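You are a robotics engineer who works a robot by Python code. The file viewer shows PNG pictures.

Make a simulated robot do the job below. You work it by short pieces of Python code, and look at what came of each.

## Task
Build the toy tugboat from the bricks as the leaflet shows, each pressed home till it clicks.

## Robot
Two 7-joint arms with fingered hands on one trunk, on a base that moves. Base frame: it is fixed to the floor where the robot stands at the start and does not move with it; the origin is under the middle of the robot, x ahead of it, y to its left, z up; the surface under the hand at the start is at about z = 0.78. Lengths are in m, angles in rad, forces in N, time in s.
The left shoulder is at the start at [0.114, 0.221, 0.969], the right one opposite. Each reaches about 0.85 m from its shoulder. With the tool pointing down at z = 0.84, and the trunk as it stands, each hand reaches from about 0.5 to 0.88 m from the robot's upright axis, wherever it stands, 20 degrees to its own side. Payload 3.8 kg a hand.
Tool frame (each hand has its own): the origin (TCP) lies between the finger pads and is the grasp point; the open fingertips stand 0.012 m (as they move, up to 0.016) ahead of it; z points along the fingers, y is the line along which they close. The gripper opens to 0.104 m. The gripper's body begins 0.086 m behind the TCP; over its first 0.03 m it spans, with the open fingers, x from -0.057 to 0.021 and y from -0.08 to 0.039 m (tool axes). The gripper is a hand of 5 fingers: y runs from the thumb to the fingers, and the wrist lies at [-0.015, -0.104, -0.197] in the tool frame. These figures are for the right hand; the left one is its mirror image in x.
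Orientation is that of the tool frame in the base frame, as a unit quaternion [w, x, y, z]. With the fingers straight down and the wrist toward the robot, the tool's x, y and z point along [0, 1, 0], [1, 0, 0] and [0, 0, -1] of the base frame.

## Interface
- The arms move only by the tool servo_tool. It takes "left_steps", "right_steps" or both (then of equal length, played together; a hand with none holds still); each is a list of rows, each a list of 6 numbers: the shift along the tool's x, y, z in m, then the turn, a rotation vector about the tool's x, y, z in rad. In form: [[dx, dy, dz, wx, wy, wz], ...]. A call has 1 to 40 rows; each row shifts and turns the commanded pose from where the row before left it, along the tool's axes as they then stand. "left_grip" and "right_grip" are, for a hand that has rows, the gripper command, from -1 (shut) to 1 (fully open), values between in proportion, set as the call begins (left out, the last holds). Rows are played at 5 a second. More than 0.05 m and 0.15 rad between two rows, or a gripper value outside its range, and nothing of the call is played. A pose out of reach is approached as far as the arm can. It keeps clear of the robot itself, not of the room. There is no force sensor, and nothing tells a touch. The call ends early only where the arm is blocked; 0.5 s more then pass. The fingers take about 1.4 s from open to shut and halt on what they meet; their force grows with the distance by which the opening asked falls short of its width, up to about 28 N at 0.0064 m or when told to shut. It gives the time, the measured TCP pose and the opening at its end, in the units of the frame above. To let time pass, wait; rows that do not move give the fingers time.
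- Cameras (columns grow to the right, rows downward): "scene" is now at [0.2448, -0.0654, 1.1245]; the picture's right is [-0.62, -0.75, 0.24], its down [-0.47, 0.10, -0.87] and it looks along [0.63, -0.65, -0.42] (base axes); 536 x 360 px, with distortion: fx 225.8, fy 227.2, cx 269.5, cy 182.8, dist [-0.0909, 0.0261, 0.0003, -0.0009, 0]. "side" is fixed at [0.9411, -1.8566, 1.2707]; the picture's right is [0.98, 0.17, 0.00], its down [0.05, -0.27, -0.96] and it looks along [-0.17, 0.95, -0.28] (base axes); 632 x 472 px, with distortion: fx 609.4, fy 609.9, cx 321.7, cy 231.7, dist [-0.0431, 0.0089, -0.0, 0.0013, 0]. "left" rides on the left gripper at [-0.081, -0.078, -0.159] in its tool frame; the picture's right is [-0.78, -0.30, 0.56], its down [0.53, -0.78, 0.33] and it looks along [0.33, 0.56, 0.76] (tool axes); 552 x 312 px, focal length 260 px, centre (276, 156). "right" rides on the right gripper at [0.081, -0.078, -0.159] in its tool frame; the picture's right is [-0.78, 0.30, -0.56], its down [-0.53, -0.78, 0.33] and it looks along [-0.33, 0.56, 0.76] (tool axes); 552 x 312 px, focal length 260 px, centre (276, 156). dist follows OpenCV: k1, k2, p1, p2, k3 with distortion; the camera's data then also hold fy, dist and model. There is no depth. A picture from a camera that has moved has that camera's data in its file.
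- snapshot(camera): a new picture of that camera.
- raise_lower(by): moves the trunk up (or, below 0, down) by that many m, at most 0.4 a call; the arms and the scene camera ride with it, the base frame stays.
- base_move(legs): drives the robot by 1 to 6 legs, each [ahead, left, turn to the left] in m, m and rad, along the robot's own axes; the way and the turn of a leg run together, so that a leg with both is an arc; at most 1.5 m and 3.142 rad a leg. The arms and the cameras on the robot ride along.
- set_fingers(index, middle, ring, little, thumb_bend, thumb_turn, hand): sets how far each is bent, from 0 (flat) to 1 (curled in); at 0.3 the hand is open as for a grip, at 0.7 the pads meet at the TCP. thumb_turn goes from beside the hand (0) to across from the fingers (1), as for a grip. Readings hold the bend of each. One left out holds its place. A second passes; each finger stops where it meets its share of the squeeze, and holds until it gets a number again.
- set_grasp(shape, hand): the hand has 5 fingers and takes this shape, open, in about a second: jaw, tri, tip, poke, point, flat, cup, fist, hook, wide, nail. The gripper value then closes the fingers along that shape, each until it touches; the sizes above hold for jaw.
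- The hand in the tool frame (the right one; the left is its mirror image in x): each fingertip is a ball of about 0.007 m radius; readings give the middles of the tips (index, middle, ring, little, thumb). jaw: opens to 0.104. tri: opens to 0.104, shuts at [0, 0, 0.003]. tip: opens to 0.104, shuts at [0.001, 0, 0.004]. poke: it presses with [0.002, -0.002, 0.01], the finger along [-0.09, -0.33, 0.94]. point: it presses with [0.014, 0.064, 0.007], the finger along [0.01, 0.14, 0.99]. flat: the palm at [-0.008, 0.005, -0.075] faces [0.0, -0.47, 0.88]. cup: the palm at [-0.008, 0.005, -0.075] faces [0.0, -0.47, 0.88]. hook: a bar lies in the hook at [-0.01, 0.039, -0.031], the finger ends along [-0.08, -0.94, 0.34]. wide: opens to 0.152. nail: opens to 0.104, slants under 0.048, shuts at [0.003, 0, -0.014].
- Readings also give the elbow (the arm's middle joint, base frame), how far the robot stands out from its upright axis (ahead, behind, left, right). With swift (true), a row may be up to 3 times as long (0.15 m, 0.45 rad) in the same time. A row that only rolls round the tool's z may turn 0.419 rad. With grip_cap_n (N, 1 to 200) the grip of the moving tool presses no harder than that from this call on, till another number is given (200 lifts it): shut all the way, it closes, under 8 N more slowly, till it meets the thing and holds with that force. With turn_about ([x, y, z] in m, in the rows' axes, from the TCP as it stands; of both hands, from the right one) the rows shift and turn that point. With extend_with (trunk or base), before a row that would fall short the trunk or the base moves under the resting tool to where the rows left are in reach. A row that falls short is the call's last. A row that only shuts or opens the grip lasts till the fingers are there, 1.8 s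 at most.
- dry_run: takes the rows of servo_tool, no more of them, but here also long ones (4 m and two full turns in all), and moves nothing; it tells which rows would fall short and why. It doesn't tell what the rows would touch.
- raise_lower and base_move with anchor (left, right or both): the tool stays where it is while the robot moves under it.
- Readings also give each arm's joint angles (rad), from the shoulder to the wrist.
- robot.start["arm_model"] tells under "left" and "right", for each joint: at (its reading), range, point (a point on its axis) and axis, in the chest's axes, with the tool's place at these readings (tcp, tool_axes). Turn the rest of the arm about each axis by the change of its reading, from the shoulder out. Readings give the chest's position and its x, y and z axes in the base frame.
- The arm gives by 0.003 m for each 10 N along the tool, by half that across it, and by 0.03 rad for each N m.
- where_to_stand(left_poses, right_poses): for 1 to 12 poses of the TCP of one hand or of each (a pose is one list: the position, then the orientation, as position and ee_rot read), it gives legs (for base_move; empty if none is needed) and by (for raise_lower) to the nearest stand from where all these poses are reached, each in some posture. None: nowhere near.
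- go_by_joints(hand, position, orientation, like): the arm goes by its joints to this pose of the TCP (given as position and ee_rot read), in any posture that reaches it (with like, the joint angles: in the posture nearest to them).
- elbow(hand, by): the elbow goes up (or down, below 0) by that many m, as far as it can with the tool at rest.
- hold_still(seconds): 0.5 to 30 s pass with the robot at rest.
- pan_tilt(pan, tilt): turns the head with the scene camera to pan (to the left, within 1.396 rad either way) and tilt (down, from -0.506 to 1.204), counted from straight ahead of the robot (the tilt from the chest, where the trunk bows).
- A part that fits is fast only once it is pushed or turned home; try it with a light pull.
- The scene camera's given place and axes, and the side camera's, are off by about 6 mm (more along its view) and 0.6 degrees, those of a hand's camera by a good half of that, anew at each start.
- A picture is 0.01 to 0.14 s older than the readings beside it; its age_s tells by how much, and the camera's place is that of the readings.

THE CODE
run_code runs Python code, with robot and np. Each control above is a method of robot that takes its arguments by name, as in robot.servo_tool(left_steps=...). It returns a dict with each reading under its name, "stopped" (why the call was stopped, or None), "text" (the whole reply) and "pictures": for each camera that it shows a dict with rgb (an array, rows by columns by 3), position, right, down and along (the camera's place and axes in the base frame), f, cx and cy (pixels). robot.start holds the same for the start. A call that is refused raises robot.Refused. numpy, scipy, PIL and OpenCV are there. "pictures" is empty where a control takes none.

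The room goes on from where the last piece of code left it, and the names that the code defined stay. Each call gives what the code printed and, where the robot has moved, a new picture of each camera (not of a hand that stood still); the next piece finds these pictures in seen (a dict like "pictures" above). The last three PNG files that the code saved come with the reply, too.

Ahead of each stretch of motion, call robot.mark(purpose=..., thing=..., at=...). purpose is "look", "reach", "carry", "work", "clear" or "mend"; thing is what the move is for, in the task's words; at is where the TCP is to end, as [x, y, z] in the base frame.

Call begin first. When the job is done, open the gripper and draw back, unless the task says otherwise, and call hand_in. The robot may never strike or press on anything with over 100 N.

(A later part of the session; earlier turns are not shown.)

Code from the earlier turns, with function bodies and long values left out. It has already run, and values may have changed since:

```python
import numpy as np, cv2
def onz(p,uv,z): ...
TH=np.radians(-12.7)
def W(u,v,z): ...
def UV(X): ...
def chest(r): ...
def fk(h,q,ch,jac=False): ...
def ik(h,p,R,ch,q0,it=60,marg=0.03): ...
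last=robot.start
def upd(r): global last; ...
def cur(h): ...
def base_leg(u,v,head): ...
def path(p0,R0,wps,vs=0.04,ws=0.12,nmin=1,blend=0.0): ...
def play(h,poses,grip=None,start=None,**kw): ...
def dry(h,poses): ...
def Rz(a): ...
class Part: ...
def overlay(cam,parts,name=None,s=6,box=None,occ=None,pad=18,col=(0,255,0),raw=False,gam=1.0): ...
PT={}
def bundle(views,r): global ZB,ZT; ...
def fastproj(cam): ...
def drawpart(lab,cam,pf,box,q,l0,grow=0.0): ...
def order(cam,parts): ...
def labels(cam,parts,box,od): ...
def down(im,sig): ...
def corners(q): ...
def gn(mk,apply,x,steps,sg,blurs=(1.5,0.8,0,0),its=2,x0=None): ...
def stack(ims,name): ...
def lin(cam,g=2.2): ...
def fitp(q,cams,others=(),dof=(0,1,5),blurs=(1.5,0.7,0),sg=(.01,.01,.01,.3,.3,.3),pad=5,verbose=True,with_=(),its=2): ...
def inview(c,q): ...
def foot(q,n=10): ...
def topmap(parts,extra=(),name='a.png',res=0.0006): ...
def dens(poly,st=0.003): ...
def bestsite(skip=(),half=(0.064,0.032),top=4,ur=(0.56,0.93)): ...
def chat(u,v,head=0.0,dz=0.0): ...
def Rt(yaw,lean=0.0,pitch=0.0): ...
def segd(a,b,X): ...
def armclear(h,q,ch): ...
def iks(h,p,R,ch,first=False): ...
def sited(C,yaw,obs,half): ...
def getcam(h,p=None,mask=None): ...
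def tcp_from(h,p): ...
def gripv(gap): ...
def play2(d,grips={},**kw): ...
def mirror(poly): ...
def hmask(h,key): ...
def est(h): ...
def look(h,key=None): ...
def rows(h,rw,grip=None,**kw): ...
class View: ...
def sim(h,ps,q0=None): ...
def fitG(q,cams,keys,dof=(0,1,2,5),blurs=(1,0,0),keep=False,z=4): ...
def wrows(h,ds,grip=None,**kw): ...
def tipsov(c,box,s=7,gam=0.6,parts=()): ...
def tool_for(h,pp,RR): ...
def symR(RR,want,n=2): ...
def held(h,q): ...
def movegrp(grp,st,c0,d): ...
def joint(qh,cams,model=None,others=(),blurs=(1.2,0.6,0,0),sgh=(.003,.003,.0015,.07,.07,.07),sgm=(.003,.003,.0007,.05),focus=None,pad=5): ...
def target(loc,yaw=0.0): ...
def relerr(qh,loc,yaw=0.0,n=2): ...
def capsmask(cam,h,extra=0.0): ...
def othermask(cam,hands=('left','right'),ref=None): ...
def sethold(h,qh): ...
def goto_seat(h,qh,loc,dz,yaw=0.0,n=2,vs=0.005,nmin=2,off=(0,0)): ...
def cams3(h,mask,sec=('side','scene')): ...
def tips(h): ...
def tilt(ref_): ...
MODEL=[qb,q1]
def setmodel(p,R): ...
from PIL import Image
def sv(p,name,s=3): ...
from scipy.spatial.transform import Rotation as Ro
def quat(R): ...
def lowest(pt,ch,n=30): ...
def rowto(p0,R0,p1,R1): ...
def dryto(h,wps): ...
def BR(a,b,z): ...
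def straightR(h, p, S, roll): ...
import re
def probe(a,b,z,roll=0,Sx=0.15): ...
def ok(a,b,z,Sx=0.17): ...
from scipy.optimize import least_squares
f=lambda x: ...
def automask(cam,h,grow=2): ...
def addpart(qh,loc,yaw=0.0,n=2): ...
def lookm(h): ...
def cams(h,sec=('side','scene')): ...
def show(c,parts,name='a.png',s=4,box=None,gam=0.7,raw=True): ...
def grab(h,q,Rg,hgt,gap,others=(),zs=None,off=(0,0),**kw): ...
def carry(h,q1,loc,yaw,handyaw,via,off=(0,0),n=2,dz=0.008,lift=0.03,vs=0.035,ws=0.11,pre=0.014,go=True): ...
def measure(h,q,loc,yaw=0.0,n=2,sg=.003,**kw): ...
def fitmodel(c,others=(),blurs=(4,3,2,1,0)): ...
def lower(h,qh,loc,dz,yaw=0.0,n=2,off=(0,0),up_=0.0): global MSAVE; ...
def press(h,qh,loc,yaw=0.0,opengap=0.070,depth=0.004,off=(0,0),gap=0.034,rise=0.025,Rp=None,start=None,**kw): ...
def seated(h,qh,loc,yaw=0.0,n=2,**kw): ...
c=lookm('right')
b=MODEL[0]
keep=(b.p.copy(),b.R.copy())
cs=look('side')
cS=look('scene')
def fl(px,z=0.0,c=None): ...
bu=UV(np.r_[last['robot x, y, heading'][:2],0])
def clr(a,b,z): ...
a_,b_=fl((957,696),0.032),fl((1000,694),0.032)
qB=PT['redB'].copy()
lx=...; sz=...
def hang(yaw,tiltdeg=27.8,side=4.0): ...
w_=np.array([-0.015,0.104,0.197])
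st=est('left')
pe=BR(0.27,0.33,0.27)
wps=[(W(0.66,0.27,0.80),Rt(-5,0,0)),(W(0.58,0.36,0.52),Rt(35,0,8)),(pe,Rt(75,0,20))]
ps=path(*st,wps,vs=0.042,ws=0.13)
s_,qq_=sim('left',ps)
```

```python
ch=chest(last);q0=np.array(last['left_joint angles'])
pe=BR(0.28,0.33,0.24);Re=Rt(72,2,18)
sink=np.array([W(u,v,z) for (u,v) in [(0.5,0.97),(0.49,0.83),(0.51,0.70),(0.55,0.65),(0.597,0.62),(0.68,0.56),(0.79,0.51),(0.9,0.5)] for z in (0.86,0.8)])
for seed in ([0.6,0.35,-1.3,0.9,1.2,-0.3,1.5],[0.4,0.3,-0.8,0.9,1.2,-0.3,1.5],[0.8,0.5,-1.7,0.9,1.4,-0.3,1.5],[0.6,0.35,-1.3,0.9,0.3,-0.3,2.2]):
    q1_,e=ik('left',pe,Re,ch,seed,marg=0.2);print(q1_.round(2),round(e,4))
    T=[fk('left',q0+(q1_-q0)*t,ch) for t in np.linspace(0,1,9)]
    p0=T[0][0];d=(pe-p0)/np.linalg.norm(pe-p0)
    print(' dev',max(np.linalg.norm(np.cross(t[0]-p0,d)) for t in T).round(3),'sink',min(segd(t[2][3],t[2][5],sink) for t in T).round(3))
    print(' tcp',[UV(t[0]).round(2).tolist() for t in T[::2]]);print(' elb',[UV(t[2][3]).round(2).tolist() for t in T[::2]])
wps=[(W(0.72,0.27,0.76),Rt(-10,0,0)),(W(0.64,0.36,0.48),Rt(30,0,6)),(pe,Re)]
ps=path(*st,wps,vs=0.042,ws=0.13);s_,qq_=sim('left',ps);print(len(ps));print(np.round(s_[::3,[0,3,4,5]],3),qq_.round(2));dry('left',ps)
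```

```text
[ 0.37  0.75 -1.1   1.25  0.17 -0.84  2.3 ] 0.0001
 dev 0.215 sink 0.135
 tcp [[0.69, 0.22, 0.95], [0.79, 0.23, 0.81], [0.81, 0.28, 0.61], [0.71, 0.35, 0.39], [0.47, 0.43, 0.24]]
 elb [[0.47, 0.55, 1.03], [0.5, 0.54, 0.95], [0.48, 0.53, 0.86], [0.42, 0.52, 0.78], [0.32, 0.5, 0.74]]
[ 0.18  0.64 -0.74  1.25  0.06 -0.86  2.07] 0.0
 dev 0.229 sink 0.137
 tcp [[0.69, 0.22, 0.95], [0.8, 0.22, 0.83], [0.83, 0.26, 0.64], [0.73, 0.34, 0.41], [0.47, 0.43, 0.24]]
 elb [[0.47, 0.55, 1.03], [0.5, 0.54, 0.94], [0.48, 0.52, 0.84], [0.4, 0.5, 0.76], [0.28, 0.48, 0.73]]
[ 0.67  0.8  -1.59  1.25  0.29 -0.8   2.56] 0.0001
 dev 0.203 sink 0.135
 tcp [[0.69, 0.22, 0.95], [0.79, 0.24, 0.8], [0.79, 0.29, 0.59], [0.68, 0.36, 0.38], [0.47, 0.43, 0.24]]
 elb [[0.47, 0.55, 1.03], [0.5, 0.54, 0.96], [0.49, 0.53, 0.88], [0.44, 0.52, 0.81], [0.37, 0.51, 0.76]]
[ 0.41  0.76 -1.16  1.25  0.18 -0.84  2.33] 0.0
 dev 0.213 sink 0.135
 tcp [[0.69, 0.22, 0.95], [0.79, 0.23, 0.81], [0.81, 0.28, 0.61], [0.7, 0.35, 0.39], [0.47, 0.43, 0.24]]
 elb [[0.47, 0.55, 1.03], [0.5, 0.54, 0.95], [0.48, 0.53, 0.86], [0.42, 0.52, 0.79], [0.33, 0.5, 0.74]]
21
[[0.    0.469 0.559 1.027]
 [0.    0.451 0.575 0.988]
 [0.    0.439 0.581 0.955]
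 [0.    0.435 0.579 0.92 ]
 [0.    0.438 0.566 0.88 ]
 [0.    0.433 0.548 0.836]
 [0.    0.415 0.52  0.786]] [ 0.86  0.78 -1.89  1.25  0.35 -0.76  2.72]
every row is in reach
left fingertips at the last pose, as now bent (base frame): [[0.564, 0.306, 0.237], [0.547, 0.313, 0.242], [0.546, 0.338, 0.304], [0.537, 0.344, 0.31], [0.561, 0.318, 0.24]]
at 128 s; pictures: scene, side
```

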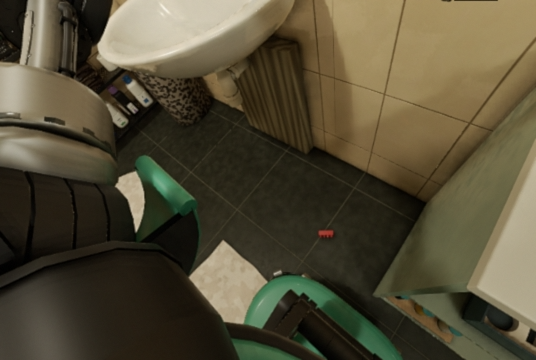

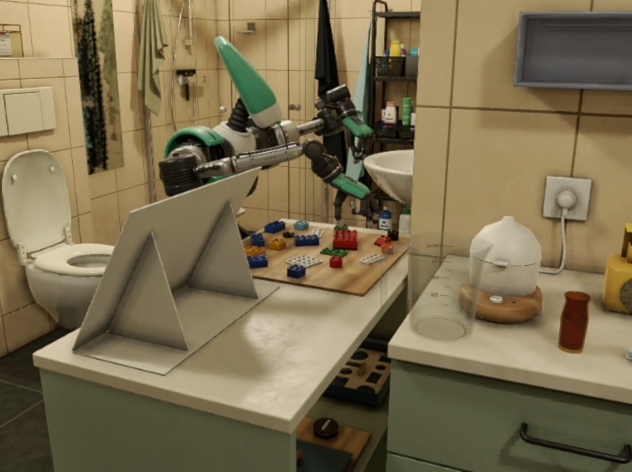

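```python
sr=cur('right');pr=W(0.66,-0.15,1.0)
psr=path(*sr,[(sr[0]+W(-0.03,0,0.06),sr[1]),(pr,Rt(10,0,-15))],vs=0.025)
psl=path(*cur('left'),wps,vs=0.042,ws=0.13)
XB=qB.p+qB.R[:,2]*0.0096
robot.mark(purpose='mend',thing='fallen red 2x4 brick',at=[float(XB[0]),float(XB[1]),0.035])
r=play2({'left':psl,'right':psr},grips={'left':gripv(0.05)})
print(r['text'])
```

```text
left at [0.4758 0.4282 0.2399] err mm [ 1.1  0.4 -0.1] deg [ 0.15  0.1  -0.05] gap 0.0501 t 132.7
right at [ 0.661  -0.1488  0.9983] err mm [ 1.   1.2 -1.7] deg [-0.42  0.04  0.19] gap 0.0601 t 132.7
clock: 132.7
left_position: [0.5583, 0.3131, 0.2399]
left_ee_rot: [-0.059, 0.259, 0.953, -0.145]
left_finger_gap: 0.0501
left_shape: tri
left_bend: [0.51, 0.51, 0.95, 0.96, 0.51, 1.0]
left_fingertips: [[-0.0078, 0.0325, 0.003], [0.0084, 0.0319, 0.0042], [0.0248, -0.0071, -0.0549], [0.0362, -0.0084, -0.0617], [-0.0009, -0.0331, 0.0029]]
left_joint angles: [0.853, 0.784, -1.876, 1.258, 0.353, -0.771, 2.7]
left_elbow: [0.5033, 0.4019, 0.7621]
right_position: [0.6121, -0.2905, 0.9983]
right_ee_rot: [0.096, 0.716, 0.686, 0.087]
right_finger_gap: 0.0601
right_shape: tri
right_bend: [0.47, 0.47, 0.95, 0.96, 0.46, 0.99]
right_fingertips: [[0.0088, 0.0373, 0.0042], [-0.0089, 0.0369, 0.0035], [-0.0241, -0.0073, -0.0549], [-0.0362, -0.0073, -0.0613], [0.0, -0.039, 0.0034]]
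right_joint angles: [2.297, 1.527, -1.169, 2.361, 1.545, -1.382, 0.707]
right_elbow: [0.2395, -0.476, 0.9958]
left joints allow a turn about the tool's z of: [0.873, -1.396]
right joints allow a turn about the tool's z of: [1.396, -2.967]
trunk travel left (down, up): [-0.075, 0.381]
robot x, y, heading: [0.2103, 0.0541, -0.226]
stands out: [0.529, 0.376, 0.478, 0.579]
chest position: [0.2845, 0.0375, 0.9845]
chest axes: [[0.9068, -0.2064, -0.3676], [0.2219, 0.9751, 0.0], [0.3585, -0.0816, 0.93]]
head pan, tilt: [0.752, 0.799]
at 133 s; pictures: scene, right, left, side
```

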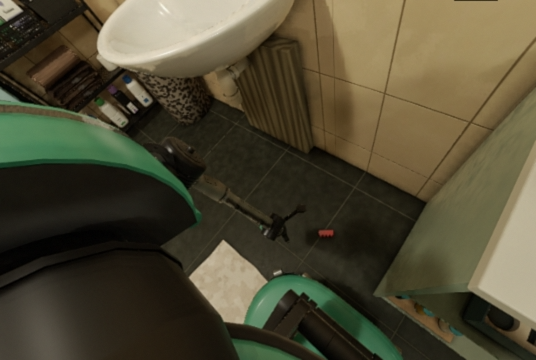

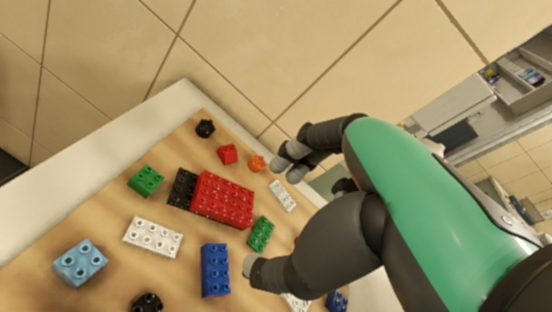

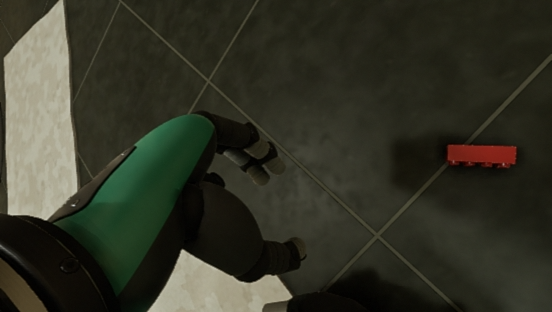

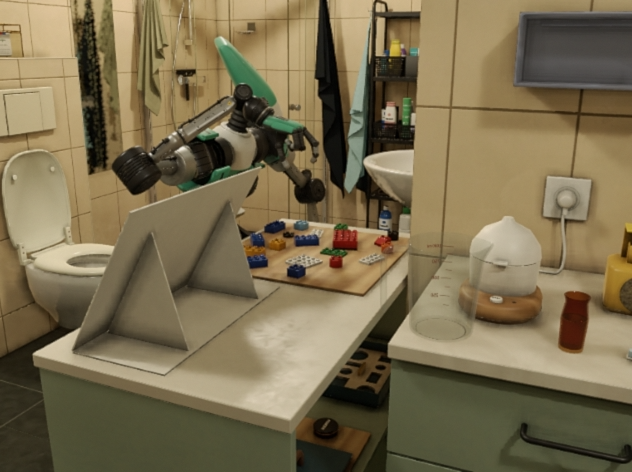

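```python
c=lookm('left');fitp(qB,c,blurs=(4,3,1.5,0.7,0));print(UV(qB.p),np.degrees(np.arctan2(*UV(-qB.R[:,2])[[1,0]])))
overlay(dict(c,rgb=c['raw']),[qB],'a.png',8,raw=True,gam=0.6)
cs=look('side')
for z in (0.78,0.8,0.82,0.84,0.86,0.88): print(z,UV(onz(cs,(364,163),z)).round(3),fl((295,140),z)[:2].round(3),fl((330,185),z)[:2].round(3),fl((560,150),z)[:2].round(3),fl((700,90),z)[:2].round(3))
XB=qB.p+qB.R[:,2]*0.0096;hd=np.radians(-35);ub=UV(XB)[:2]-Rz(hd)[:2,:2]@[0.235,0.285];print(ub,base_leg(*ub,TH+hd))
```

```text
redB uv [0.6237 0.343  0.0158] yaw -53.51 | moved mm [-1.84 -1.33  0.  ] deg [ 0.    0.   -0.28] | sd [0.02 0.02 0.05] cost [0.16]
[0.6237 0.343  0.0158] 36.4871621568618
0.78 [[0.419 1.107 0.78 ]] [0.557 1.276] [0.526 1.084] [0.668 0.793] [0.784 0.711]
0.8 [[0.456 0.996 0.8  ]] [0.547 1.2  ] [0.518 1.021] [0.651 0.75 ] [0.758 0.673]
0.82 [[0.493 0.886 0.82 ]] [0.537 1.124] [0.51  0.958] [0.633 0.707] [0.732 0.635]
0.84 [[0.53  0.776 0.84 ]] [0.527 1.048] [0.502 0.895] [0.615 0.664] [0.707 0.598]
0.86 [[0.567 0.665 0.86 ]] [0.516 0.972] [0.494 0.832] [0.597 0.62 ] [0.681 0.56 ]
0.88 [[0.604 0.555 0.88 ]] [0.506 0.896] [0.486 0.77 ] [0.58  0.577] [0.656 0.523]
[0.26   0.2386] [0.021645800130802598, 0.1555896246151228, -0.6065220532012952]
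at 133 s; pictures: a.png
```

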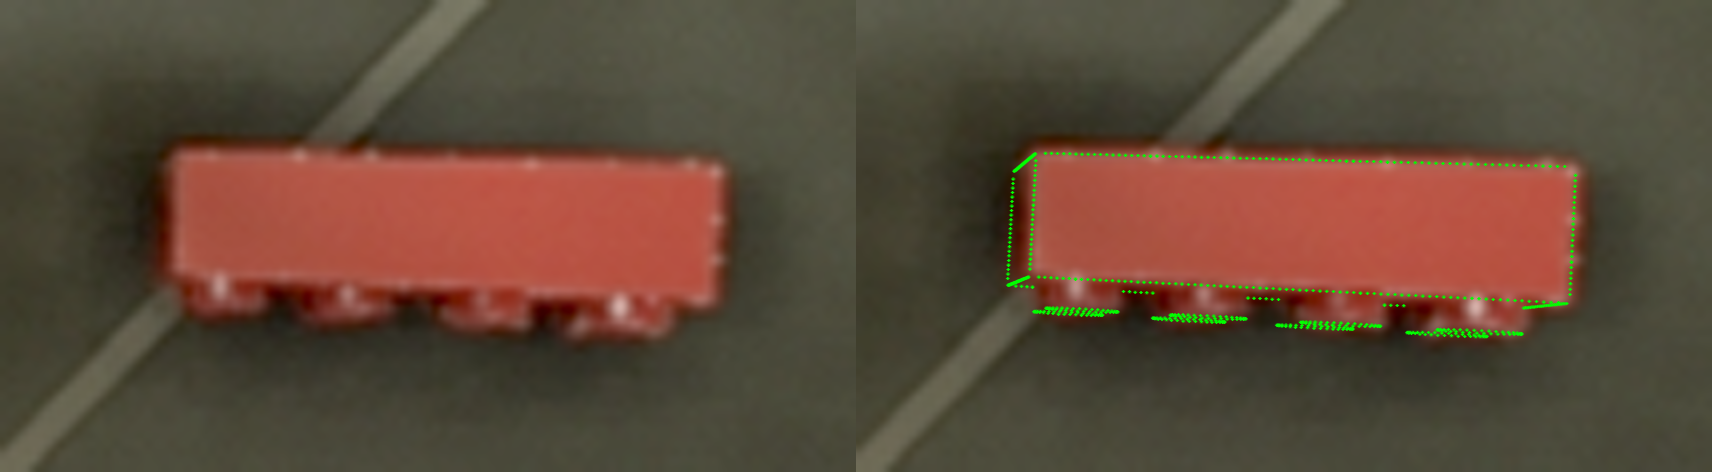

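```python
r=upd(robot.base_move(legs=[base_leg(*ub,TH+hd)]));print(r['robot x, y, heading'],r['stopped'])
r=upd(robot.raise_lower(by=-0.075));print(r['text'])
ch=chest(last);o=fk('left',last['left_joint angles'],ch);print('shoulder',o[2][1],UV(o[2][1]),'tcp model vs read',o[0]-cur('left')[0])
```

```text
[0.3055, 0.18, -0.831] None
clock: 136.3
left_position: [0.7384, 0.1925, 0.165]
left_ee_rot: [-0.102, 0.533, 0.831, -0.121]
left_finger_gap: 0.0501
left_shape: tri
left_bend: [0.51, 0.51, 0.95, 0.96, 0.51, 1.0]
left_fingertips: [[-0.0078, 0.0325, 0.003], [0.0084, 0.0319, 0.0042], [0.0248, -0.0071, -0.0549], [0.0362, -0.0084, -0.0617], [-0.0009, -0.0331, 0.0029]]
left_joint angles: [0.202, 0.744, -0.714, 1.457, 0.031, -0.92, 2.149]
left_elbow: [0.6683, 0.3789, 0.6482]
right_position: [0.4374, -0.3345, 0.9246]
right_ee_rot: [0.119, 0.888, 0.441, 0.055]
right_finger_gap: 0.0601
right_shape: tri
right_bend: [0.47, 0.47, 0.95, 0.96, 0.46, 0.99]
right_fingertips: [[0.0088, 0.0373, 0.0042], [-0.0089, 0.0369, 0.0035], [-0.0241, -0.0073, -0.0549], [-0.0362, -0.0073, -0.0613], [0.0, -0.039, 0.0034]]
right_joint angles: [1.67, 1.497, -0.199, 2.393, 1.637, -1.543, 0.724]
right_elbow: [0.0564, -0.3089, 0.8831]
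trunk travel left (down, up): [-0.001, 0.456]
robot x, y, heading: [0.3053, 0.1801, -0.829]
stands out: [0.528, 0.391, 0.483, 0.582]
chest position: [0.3857, 0.091, 0.8909]
chest axes: [[0.5812, -0.6332, -0.5112], [0.7367, 0.6763, 0.0], [0.3457, -0.3765, 0.8595]]
head pan, tilt: [0.752, 0.799]
shoulder [0.5717 0.2155 0.8707] [0.5103 0.3359 0.8707] tcp model vs read [ 0.0015 -0.0006  0.0013]
at 136 s; pictures: scene, right, left, side
```

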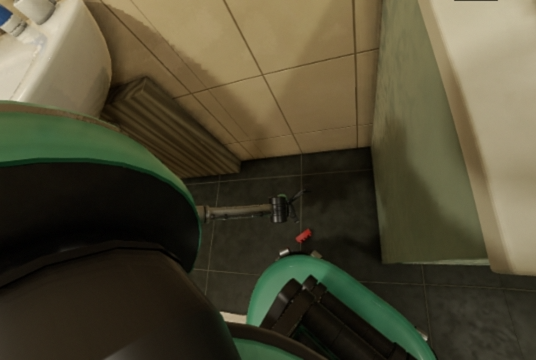

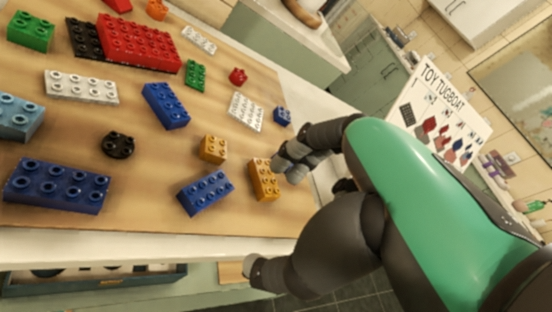

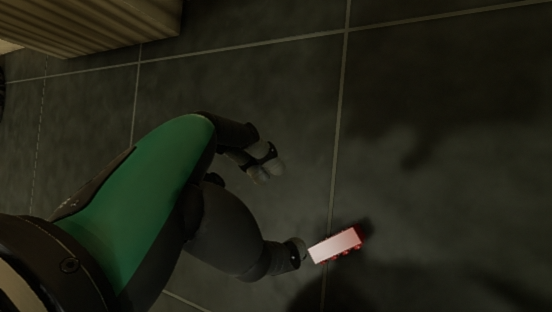

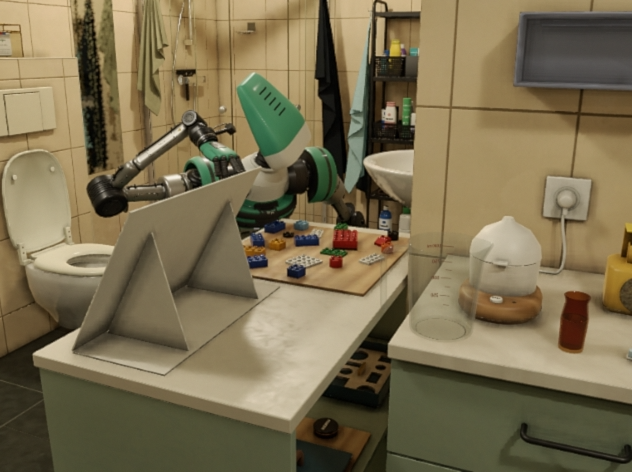

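```python
c=lookm('left');fitp(qB,c,blurs=(4,3,1.5,0.7,0))
SH=o[2][1].copy();WR=np.array([0.015,-0.104,-0.197])
pts=o[2];p,R=cur('left');print('wrist in tool',R.T@(pts[5]-o[0]),R.T@(pts[6]-o[0]),'links',np.linalg.norm(pts[3]-pts[1]),np.linalg.norm(pts[5]-pts[3]))
def floorpose(Tpt,tip,e,extra=0.0):
    """pose that puts the tool point tip at Tpt, wrist->tip in line with the shoulder, tool x level across e"""
    d=(Tpt-SH)/np.linalg.norm(Tpt-SH);w=(tip-WR)/np.linalg.norm(tip-WR)
    yaw=np.degrees(np.arctan2(e[1],e[0])-TH)
    f=lambda x:(Rt(yaw,x[0],x[1])@w-d)
    x=least_squares(f,[0,20]).x;R=Rt(yaw,x[0],x[1]+extra)
    return Tpt-R@tip,R,x
e_=-qB.R[:,2];XB=qB.p+qB.R[:,2]*0.0096
T=np.r_[(XB-e_*0.017)[:2],0.030];pf,Rf,x_=floorpose(T,np.array([0,0,0.002]),e_);print(UV(pf),x_,np.linalg.norm(pf+Rf@WR-SH))
for dz in (0.006,0.003,0,-0.003,-0.006,-0.01):
    print(dz,dryto('left',[(pf+[0,0,0.05],Rf),(pf+[0,0,0.015],Rf),(pf+[0,0,dz],Rf)])['text'].split('\n')[0][:170])
```

```text
redB uv [0.6243 0.3435 0.0158] yaw -53.71 | moved mm [0.63 0.59 0.  ] deg [ 0.   0.  -0.2] | sd [0.02 0.04 0.07] cost [0.62]
wrist in tool [ 0.0148 -0.1047 -0.1971] [ 0.0148 -0.0716 -0.1533] links 0.2935958370536291 0.32929531460246414
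[0.6035 0.3283 0.0318] [-0.3336 22.8503] 0.620798222775383
0.006 every row is in reach
0.003 every row is in reach
0 left hand would fall short: row 3 (row 3: the arm would meet the robot's body; short by 0.004 m and 0.0 rad; another posture of the arm reaches the last pose; with extend
-0.003 every row is in reach
-0.006 left hand would fall short: row 3 (row 3: the arm is stretched; short by 0.01 m and 0.0 rad; no clear posture reaches the last pose from here; with extend_with the robot 
-0.01 left hand would fall short: row 3 (row 3: the arm is stretched; short by 0.01 m and 0.0 rad; no clear posture reaches the last pose from here; with extend_with the robot
at 136 s; pictures: scene, side
```

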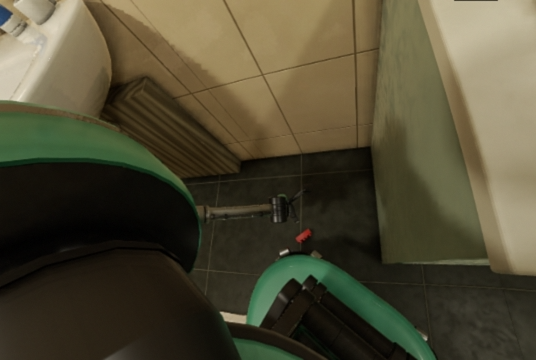

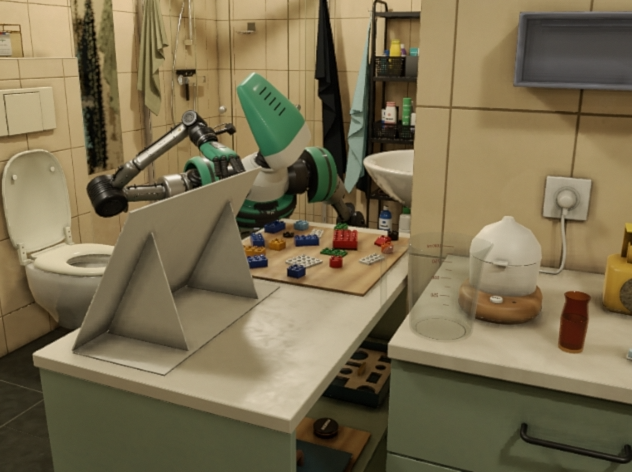

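```python
st=est('left');ph=pf+[0,0,0.05]
r=play('left',path(*st,[(ph,Rf)],vs=0.025),start=st)
r=upd(robot.set_fingers(index=0.42,middle=0.42,thumb_bend=0.8,hand='left'));print(r['left_fingertips'],r['left_bend'],r['left_joint angles'])
c=lookm('left');fitp(qB,c,blurs=(3,1.5,0.7,0))
show(c,[qB],gam=0.55,box=(200,100,420,312))
```

```text
left at [0.6041 0.3273 0.0818] err mm [ 0.7 -0.9 -0. ] deg [ 0.05 -0.36  0.23] gap 0.0501 t 138.1
[[-0.006, 0.0429, 0.0036], [0.0105, 0.0433, 0.0041], [0.0248, -0.0071, -0.0549], [0.0362, -0.0084, -0.0617], [-0.0045, 0.0044, -0.0026]] [0.42, 0.42, 0.95, 0.96, 0.77, 1.0] [0.255, 0.454, -0.756, 1.016, -0.185, -0.627, 2.246]
redB uv [0.6242 0.3434 0.0158] yaw -53.48 | moved mm [-0.11 -0.14  0.  ] deg [0.   0.   0.23] | sd [0.03 0.04 0.09] cost [0.3]
at 139 s; pictures: scene, left, side, a.png
```

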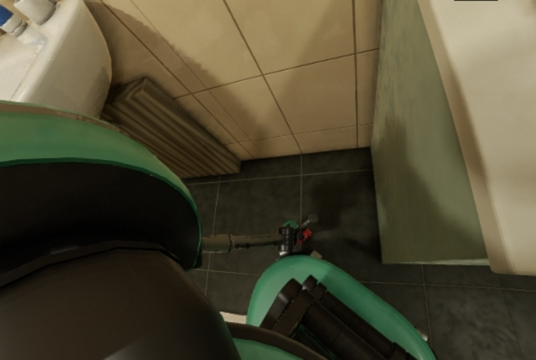

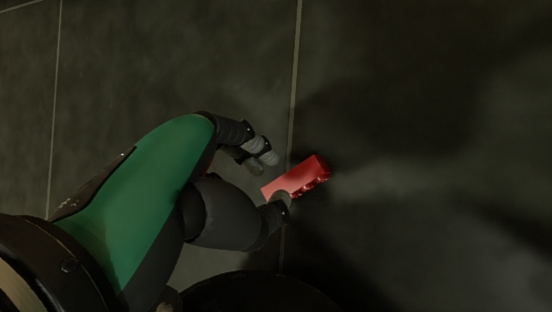

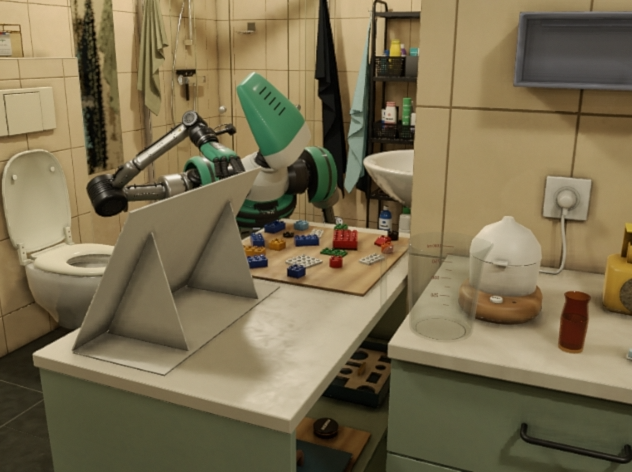

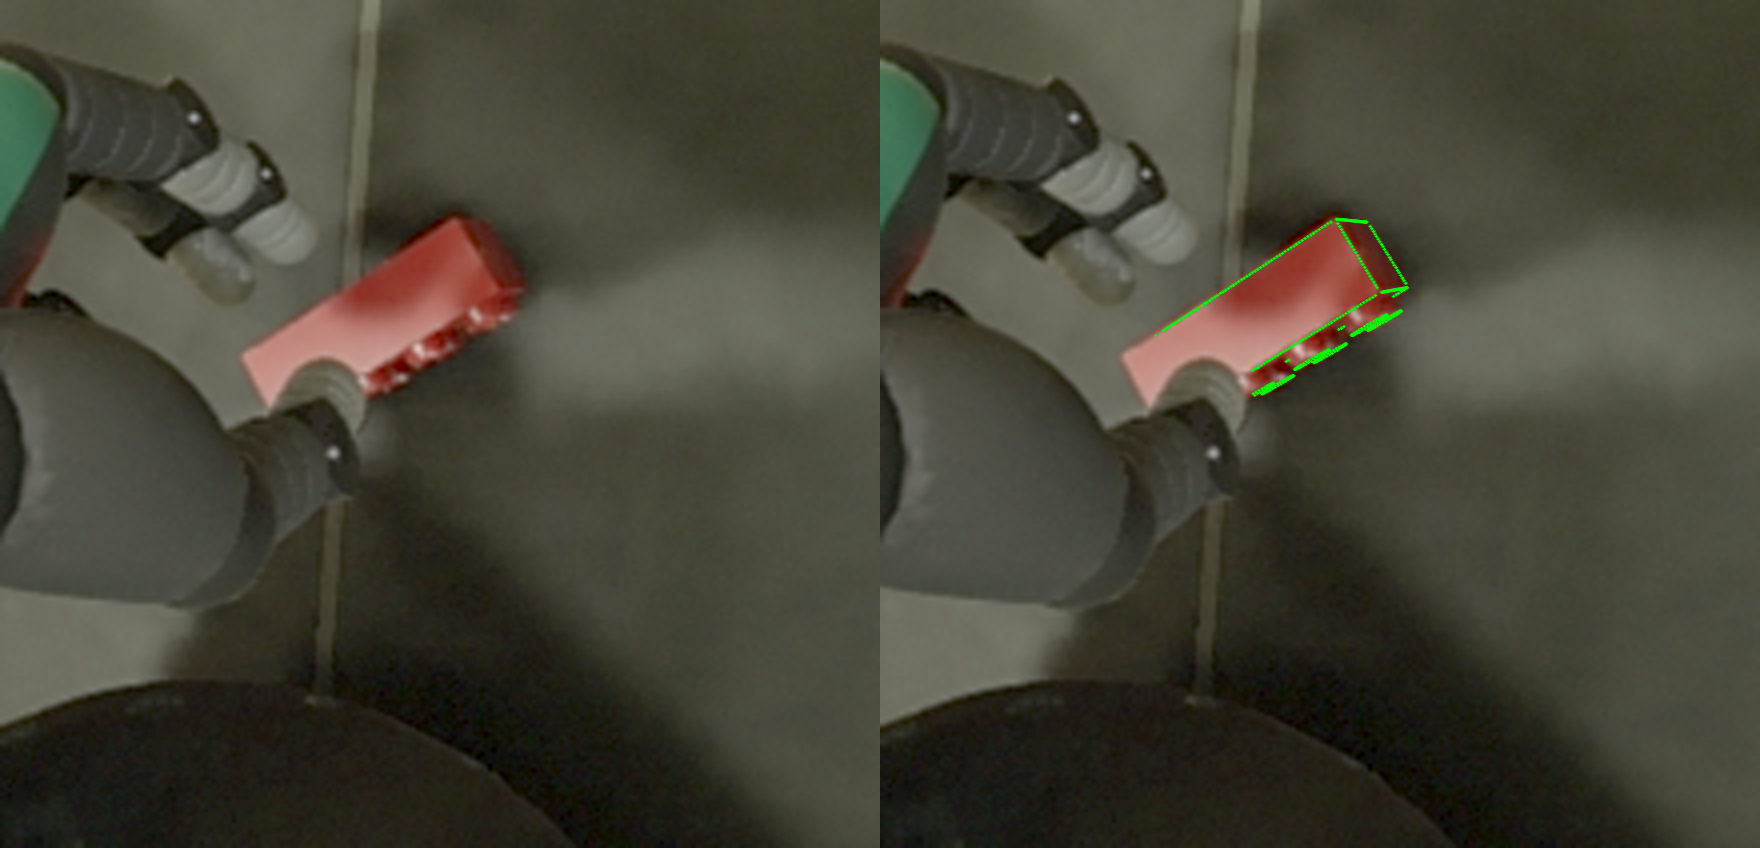

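```python
r=upd(robot.set_fingers(index=0.46,middle=0.46,thumb_bend=0.68,hand='left'));print(r['left_fingertips'],r['left_bend'])
def rel_tips():
    p,R=est('left');e=-qB.R[:,2];XB=qB.p+qB.R[:,2]*0.0096;t=p+np.array(last['left_fingertips'])[[0,1,4]]@R.T-np.r_[XB[:2],0]
    print('tips (along, across, z) mm',np.round(np.c_[t@np.cross([0,0,1],e),t@e,t[:,2]]*1e3,1).tolist())
e_=-qB.R[:,2];XB=qB.p+qB.R[:,2]*0.0096
tipT=np.array(r['left_fingertips'][4])
T=np.r_[(XB-e_*0.0225)[:2],0.031];pf,Rf,x_=floorpose(T,tipT,e_,extra=-2);print(UV(pf),x_,np.linalg.norm(pf+Rf@WR-SH))
st=est('left');ps=path(*st,[(pf+[0,0,0.028],Rf),(pf+[0,0,0.008],Rf)],vs=0.01,nmin=4);dry('left',ps+[(pf+[0,0,0.004],Rf),(pf,Rf),(pf-[0,0,0.002],Rf)])
r=play('left',ps,start=st);print(r['left_joint angles'])
c=lookm('left');fitp(qB,c,blurs=(2,0.7,0));rel_tips()
show(c,[qB],gam=0.55,box=(200,100,420,312))
```

```text
[[-0.0055, 0.0386, 0.0038], [0.0101, 0.0382, 0.0044], [0.0248, -0.0071, -0.0549], [0.0362, -0.0084, -0.0617], [-0.0033, -0.0091, 0.0034]] [0.46, 0.46, 0.95, 0.96, 0.68, 1.0]
[0.6042 0.3327 0.0313] [ 0.5284 20.9892] 0.6220996901090371
left hand would fall short: row 3, 4, 5, 6, 7, 8 (row 3: the arm would meet the robot's body; short by 0.007 m and 0.017 rad; no clear posture reaches the last pose from here; with extend_with the robot looks for a place from which the rows are in reach)
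left fingertips at the last pose, as now bent (base frame): [[0.698, 0.202, 0.013], [0.691, 0.217, 0.013], [0.664, 0.22, 0.084], [0.661, 0.231, 0.091], [0.655, 0.186, 0.03]]
left at [0.6058 0.3335 0.066 ] err mm [ 1.6  0.8 26.7] deg [-0.72  0.52 -0.08] gap 0.0335 t 141.4
[0.295, 0.382, -0.749, 0.885, -0.283, -0.611, 2.297]
redB uv [0.6246 0.343  0.0158] yaw -53.57 | moved mm [ 0.39 -0.36  0.  ] deg [ 0.    0.   -0.09] | sd [0.03 0.03 0.07] cost [0.29]
tips (along, across, z) mm [[-2.6, 21.8, 49.5], [13.0, 21.2, 49.2], [-0.5, -22.9, 66.2]]
at 141 s; pictures: scene, left, side, a.png
```

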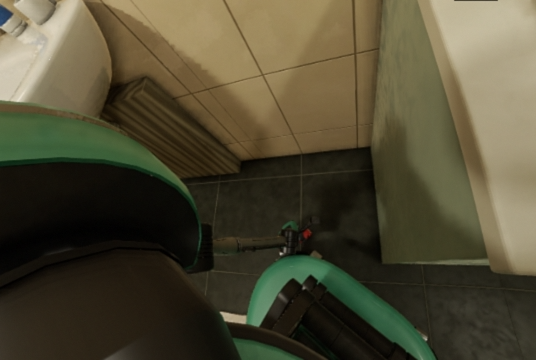

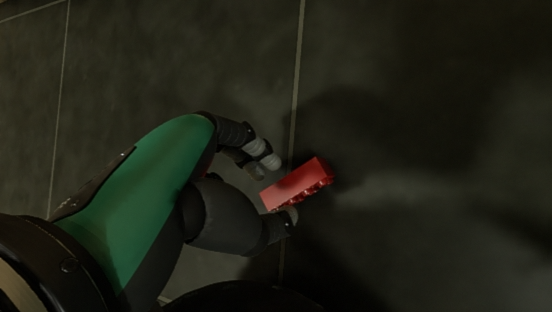

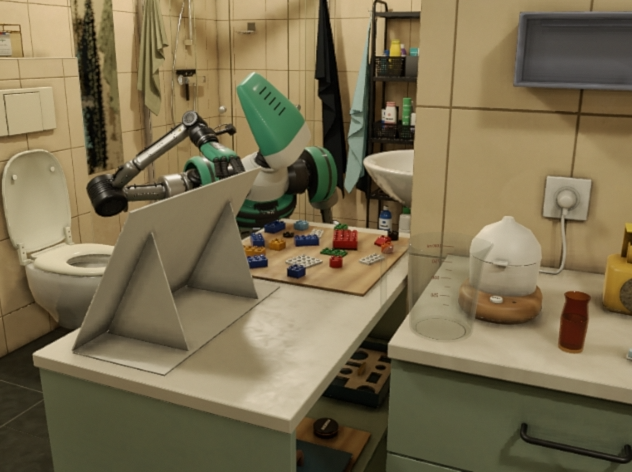

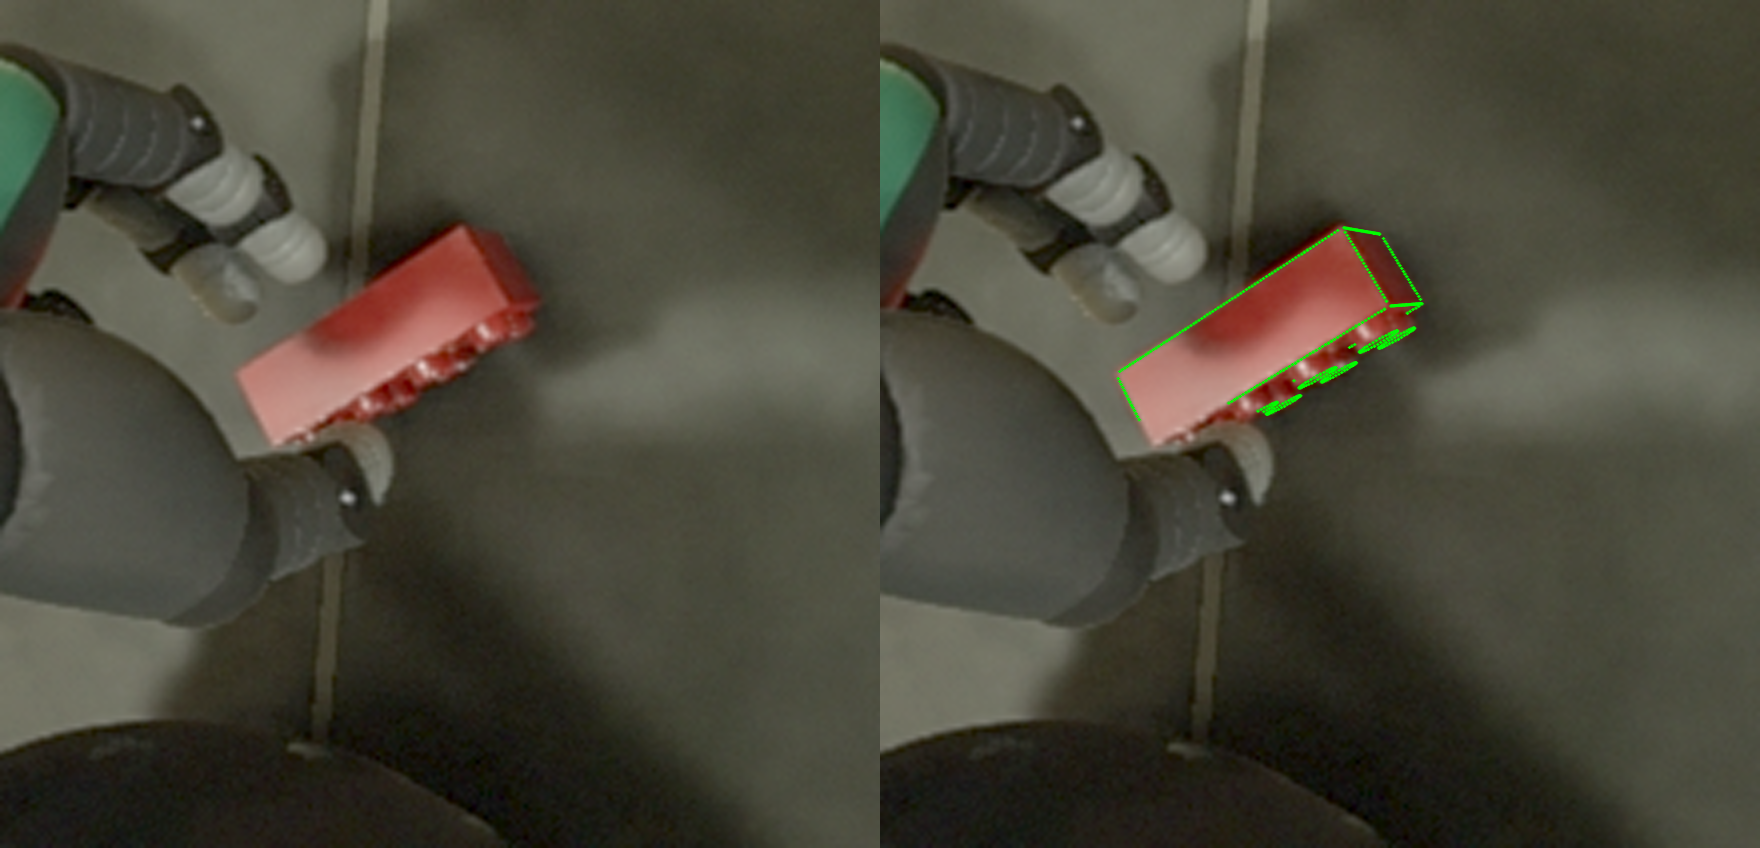

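```python
al=np.cross([0,0,1],e_)
def test(de,da,extra,z=0.0305,dyaw=0):
    T=np.r_[(XB-e_*0.0225+e_*de+al*da)[:2],z];p_,R_,x_=floorpose(T,tipT,Rz(np.radians(dyaw))@e_,extra=extra)
    t=dryto('left',[(p_+[0,0,0.035],R_),(p_+[0,0,0.02],R_),(p_+[0,0,0.01],R_),(p_+[0,0,0.004],R_),(p_,R_)])['text'].split('\n')[0]
    if 'every row' in t: return 'ok   '
    m=re.search(r'short by ([\d.]+)',t)
    return ('B' if 'body' in t else 'S' if 'stretch' in t else '?')+re.search(r'row (\d)',t).group(1)+':%2d'%(float(m.group(1))*1e3)
for extra in (4,0,-4,-8):
    print('extra',extra)
    for da in (-0.02,-0.004,0.012):
        print('  along',da,[test(de,da,extra) for de in (0,0.005,0.01,0.02,0.03)])
```

```text
extra 4
  along -0.02 ['ok   ', 'ok   ', 'ok   ', 'ok   ', 'S5: 4']
  along -0.004 ['ok   ', 'ok   ', 'ok   ', 'ok   ', 'ok   ']
  along 0.012 ['ok   ', 'ok   ', 'ok   ', 'ok   ', 'ok   ']
extra 0
  along -0.02 ['ok   ', 'ok   ', 'ok   ', 'ok   ', 'ok   ']
  along -0.004 ['B3: 9', 'ok   ', 'ok   ', 'ok   ', 'ok   ']
  along 0.012 ['B2:14', 'B3:10', 'ok   ', 'ok   ', 'ok   ']
extra -4
  along -0.02 ['B1:19', 'B1:14', 'B2: 9', 'ok   ', 'S5: 4']
  along -0.004 ['B1: 4', 'B1: 5', 'B1: 8', 'B3:10', 'ok   ']
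  along 0.012 ['B1:12', 'B1:12', 'B1:14', 'B2:14', 'ok   ']
extra -8
  along -0.02 ['B1:20', 'B1:20', 'B1:22', 'B1:24', 'B2:13']
  along -0.004 ['B1: 4', 'B1: 5', 'B1: 9', 'B1:18', 'B1:21']
  along 0.012 ['B1:12', 'B1:13', 'B1:15', 'B1:21', 'B1:28']
at 141 s; pictures: scene, side
```

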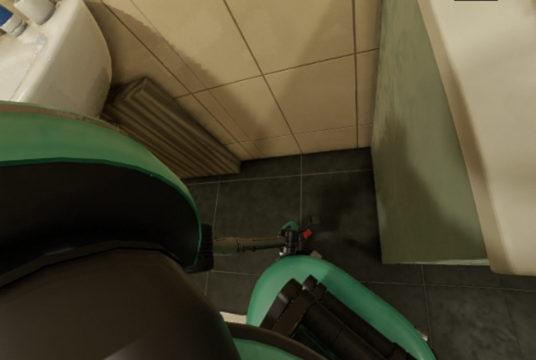

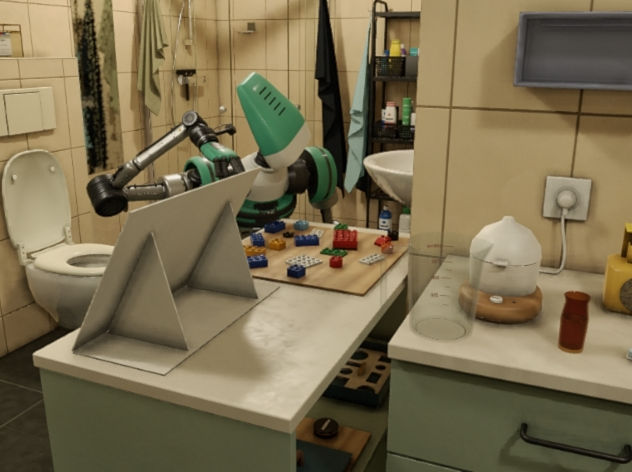

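```python
T=np.r_[(XB-e_*0.022+al*(-0.002))[:2],0.0305];pf,Rf,x_=floorpose(T,tipT,e_,extra=3.5);print(np.linalg.norm(pf+Rf@WR-SH))
st=est('left');ps=[(st[0]+(pf+[0,0,0.03]-st[0])*0.5,Ro.from_rotvec(0.5*Ro.from_matrix(Rf@st[1].T).as_rotvec()).as_matrix()@st[1]),(pf+[0,0,0.03],Rf),(pf+[0,0,0.021],Rf),(pf+[0,0,0.013],Rf),(pf+[0,0,0.008],Rf),(pf+[0,0,0.005],Rf)]
t=dry('left',ps)['text']
if 'every row' in t:
    r=play('left',ps,start=st);print(r['left_joint angles'])
    c=lookm('left');fitp(qB,c,blurs=(2,0.7,0));rel_tips()
    show(c,[qB],gam=0.55,box=(200,100,420,312))
```

```text
0.6231597482844583
every row is in reach
left fingertips at the last pose, as now bent (base frame): [[0.696, 0.198, 0.016], [0.689, 0.213, 0.017], [0.668, 0.219, 0.089], [0.666, 0.23, 0.096], [0.655, 0.183, 0.037]]
left at [0.6064 0.3336 0.035 ] err mm [0.6 2.2 0.2] deg [-0.18 -0.02 -0.09] gap 0.0335 t 143.0
[0.456, 0.253, -0.759, 0.483, -0.199, -0.356, 2.211]
redB uv [0.6238 0.3447 0.0158] yaw -53.71 | moved mm [-0.77  1.67  0.  ] deg [ 0.    0.   -0.13] | sd [0.08 0.04 0.18] cost [0.3]
tips (along, across, z) mm [[-4.4, 20.7, 16.2], [11.2, 20.1, 15.9], [-2.6, -22.5, 36.4]]
at 143 s; pictures: scene, left, side, a.png
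```

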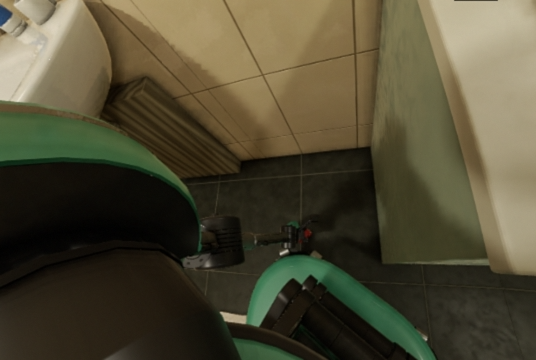

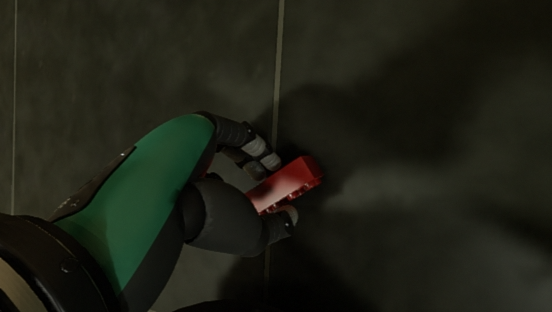

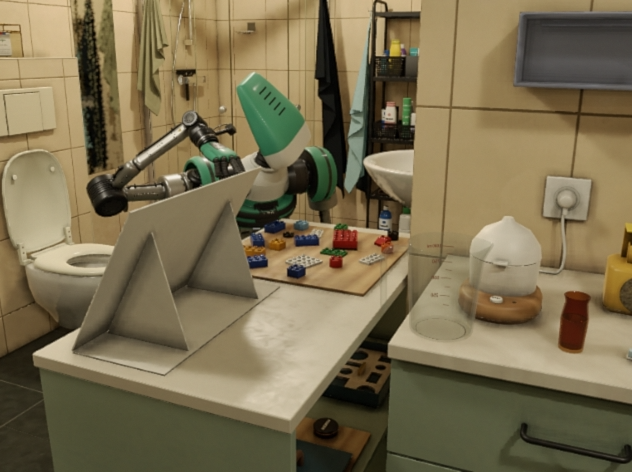

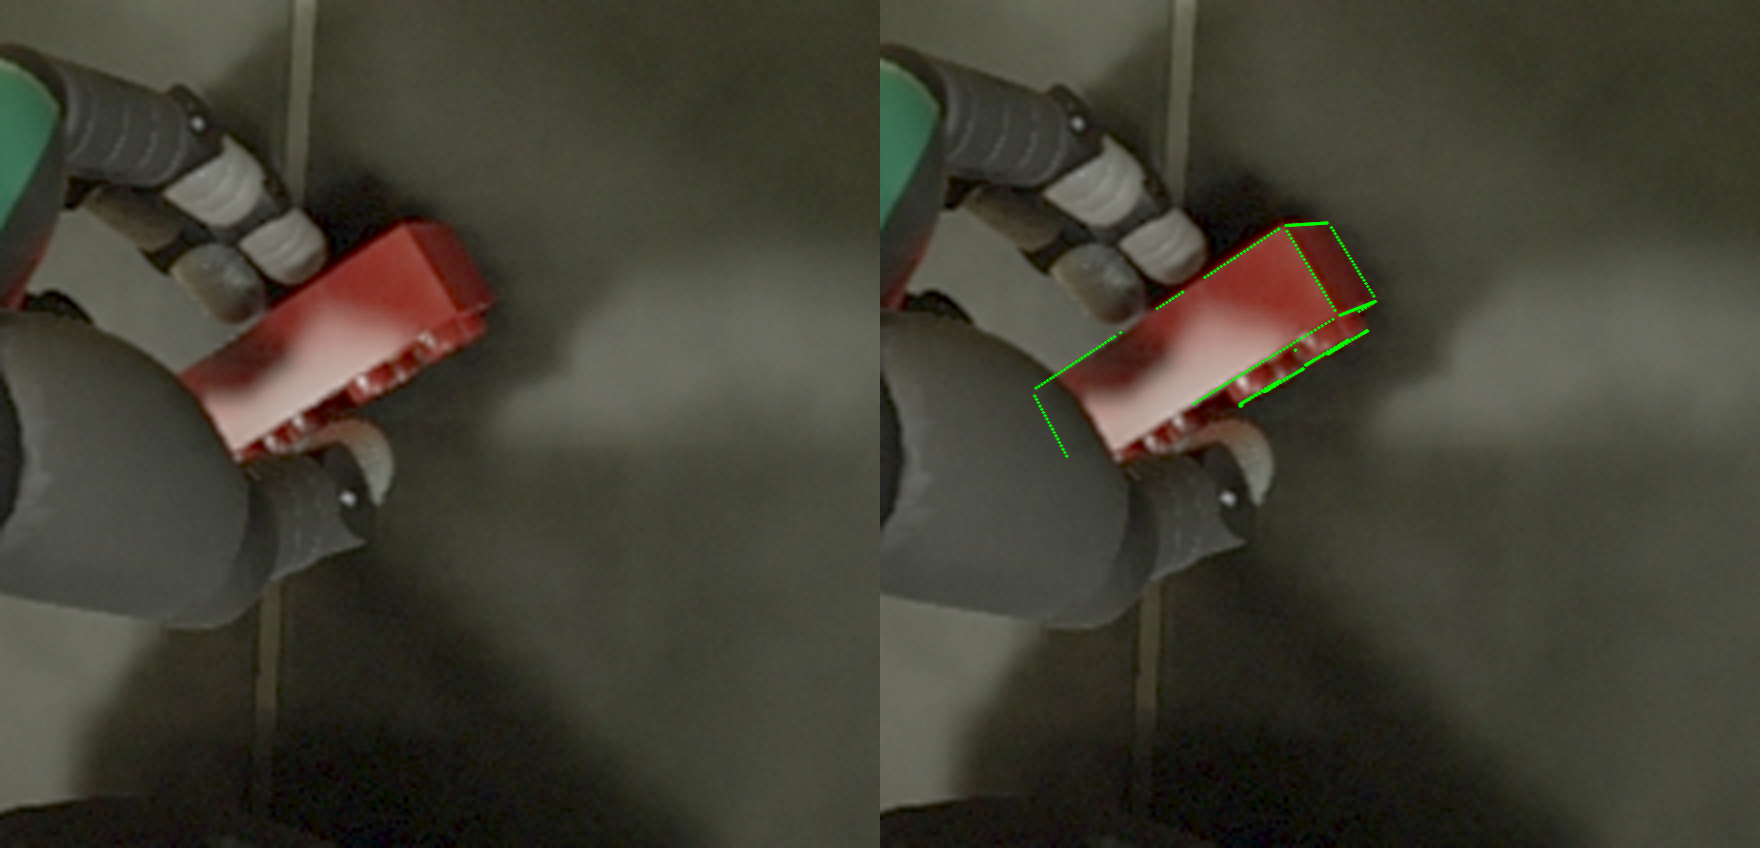

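```python
st=est('left');ps=[(st[0]-[0,0,d],st[1]) for d in (0.002,0.004,0.0055,0.0065,0.0065)]
dry('left',ps)
r=play('left',ps,start=st);print(r['left_joint angles'])
c=lookm('left');fitp(qB,c,blurs=(1,0));rel_tips()
show(c,[qB],gam=0.55,box=(200,100,420,312))
```

```text
every row is in reach
left fingertips at the last pose, as now bent (base frame): [[0.697, 0.198, 0.01], [0.689, 0.213, 0.01], [0.668, 0.219, 0.083], [0.666, 0.23, 0.09], [0.655, 0.183, 0.031]]
left at [0.6061 0.3342 0.0283] err mm [ 0.8  2.1 -0.9] deg [-0.08 -0.15 -0.14] gap 0.0335 t 144.2
[0.567, 0.147, -0.796, 0.194, -0.316, -0.225, 2.346]
redB uv [0.6237 0.3444 0.0158] yaw -53.54 | moved mm [-0.1  -0.28  0.  ] deg [0.   0.   0.16] | sd [0.07 0.03 0.14] cost [0.28]
tips (along, across, z) mm [[-3.6, 21.0, 9.9], [12.0, 20.4, 9.7], [-1.5, -22.2, 30.2]]
at 144 s; pictures: scene, left, side, a.png
```

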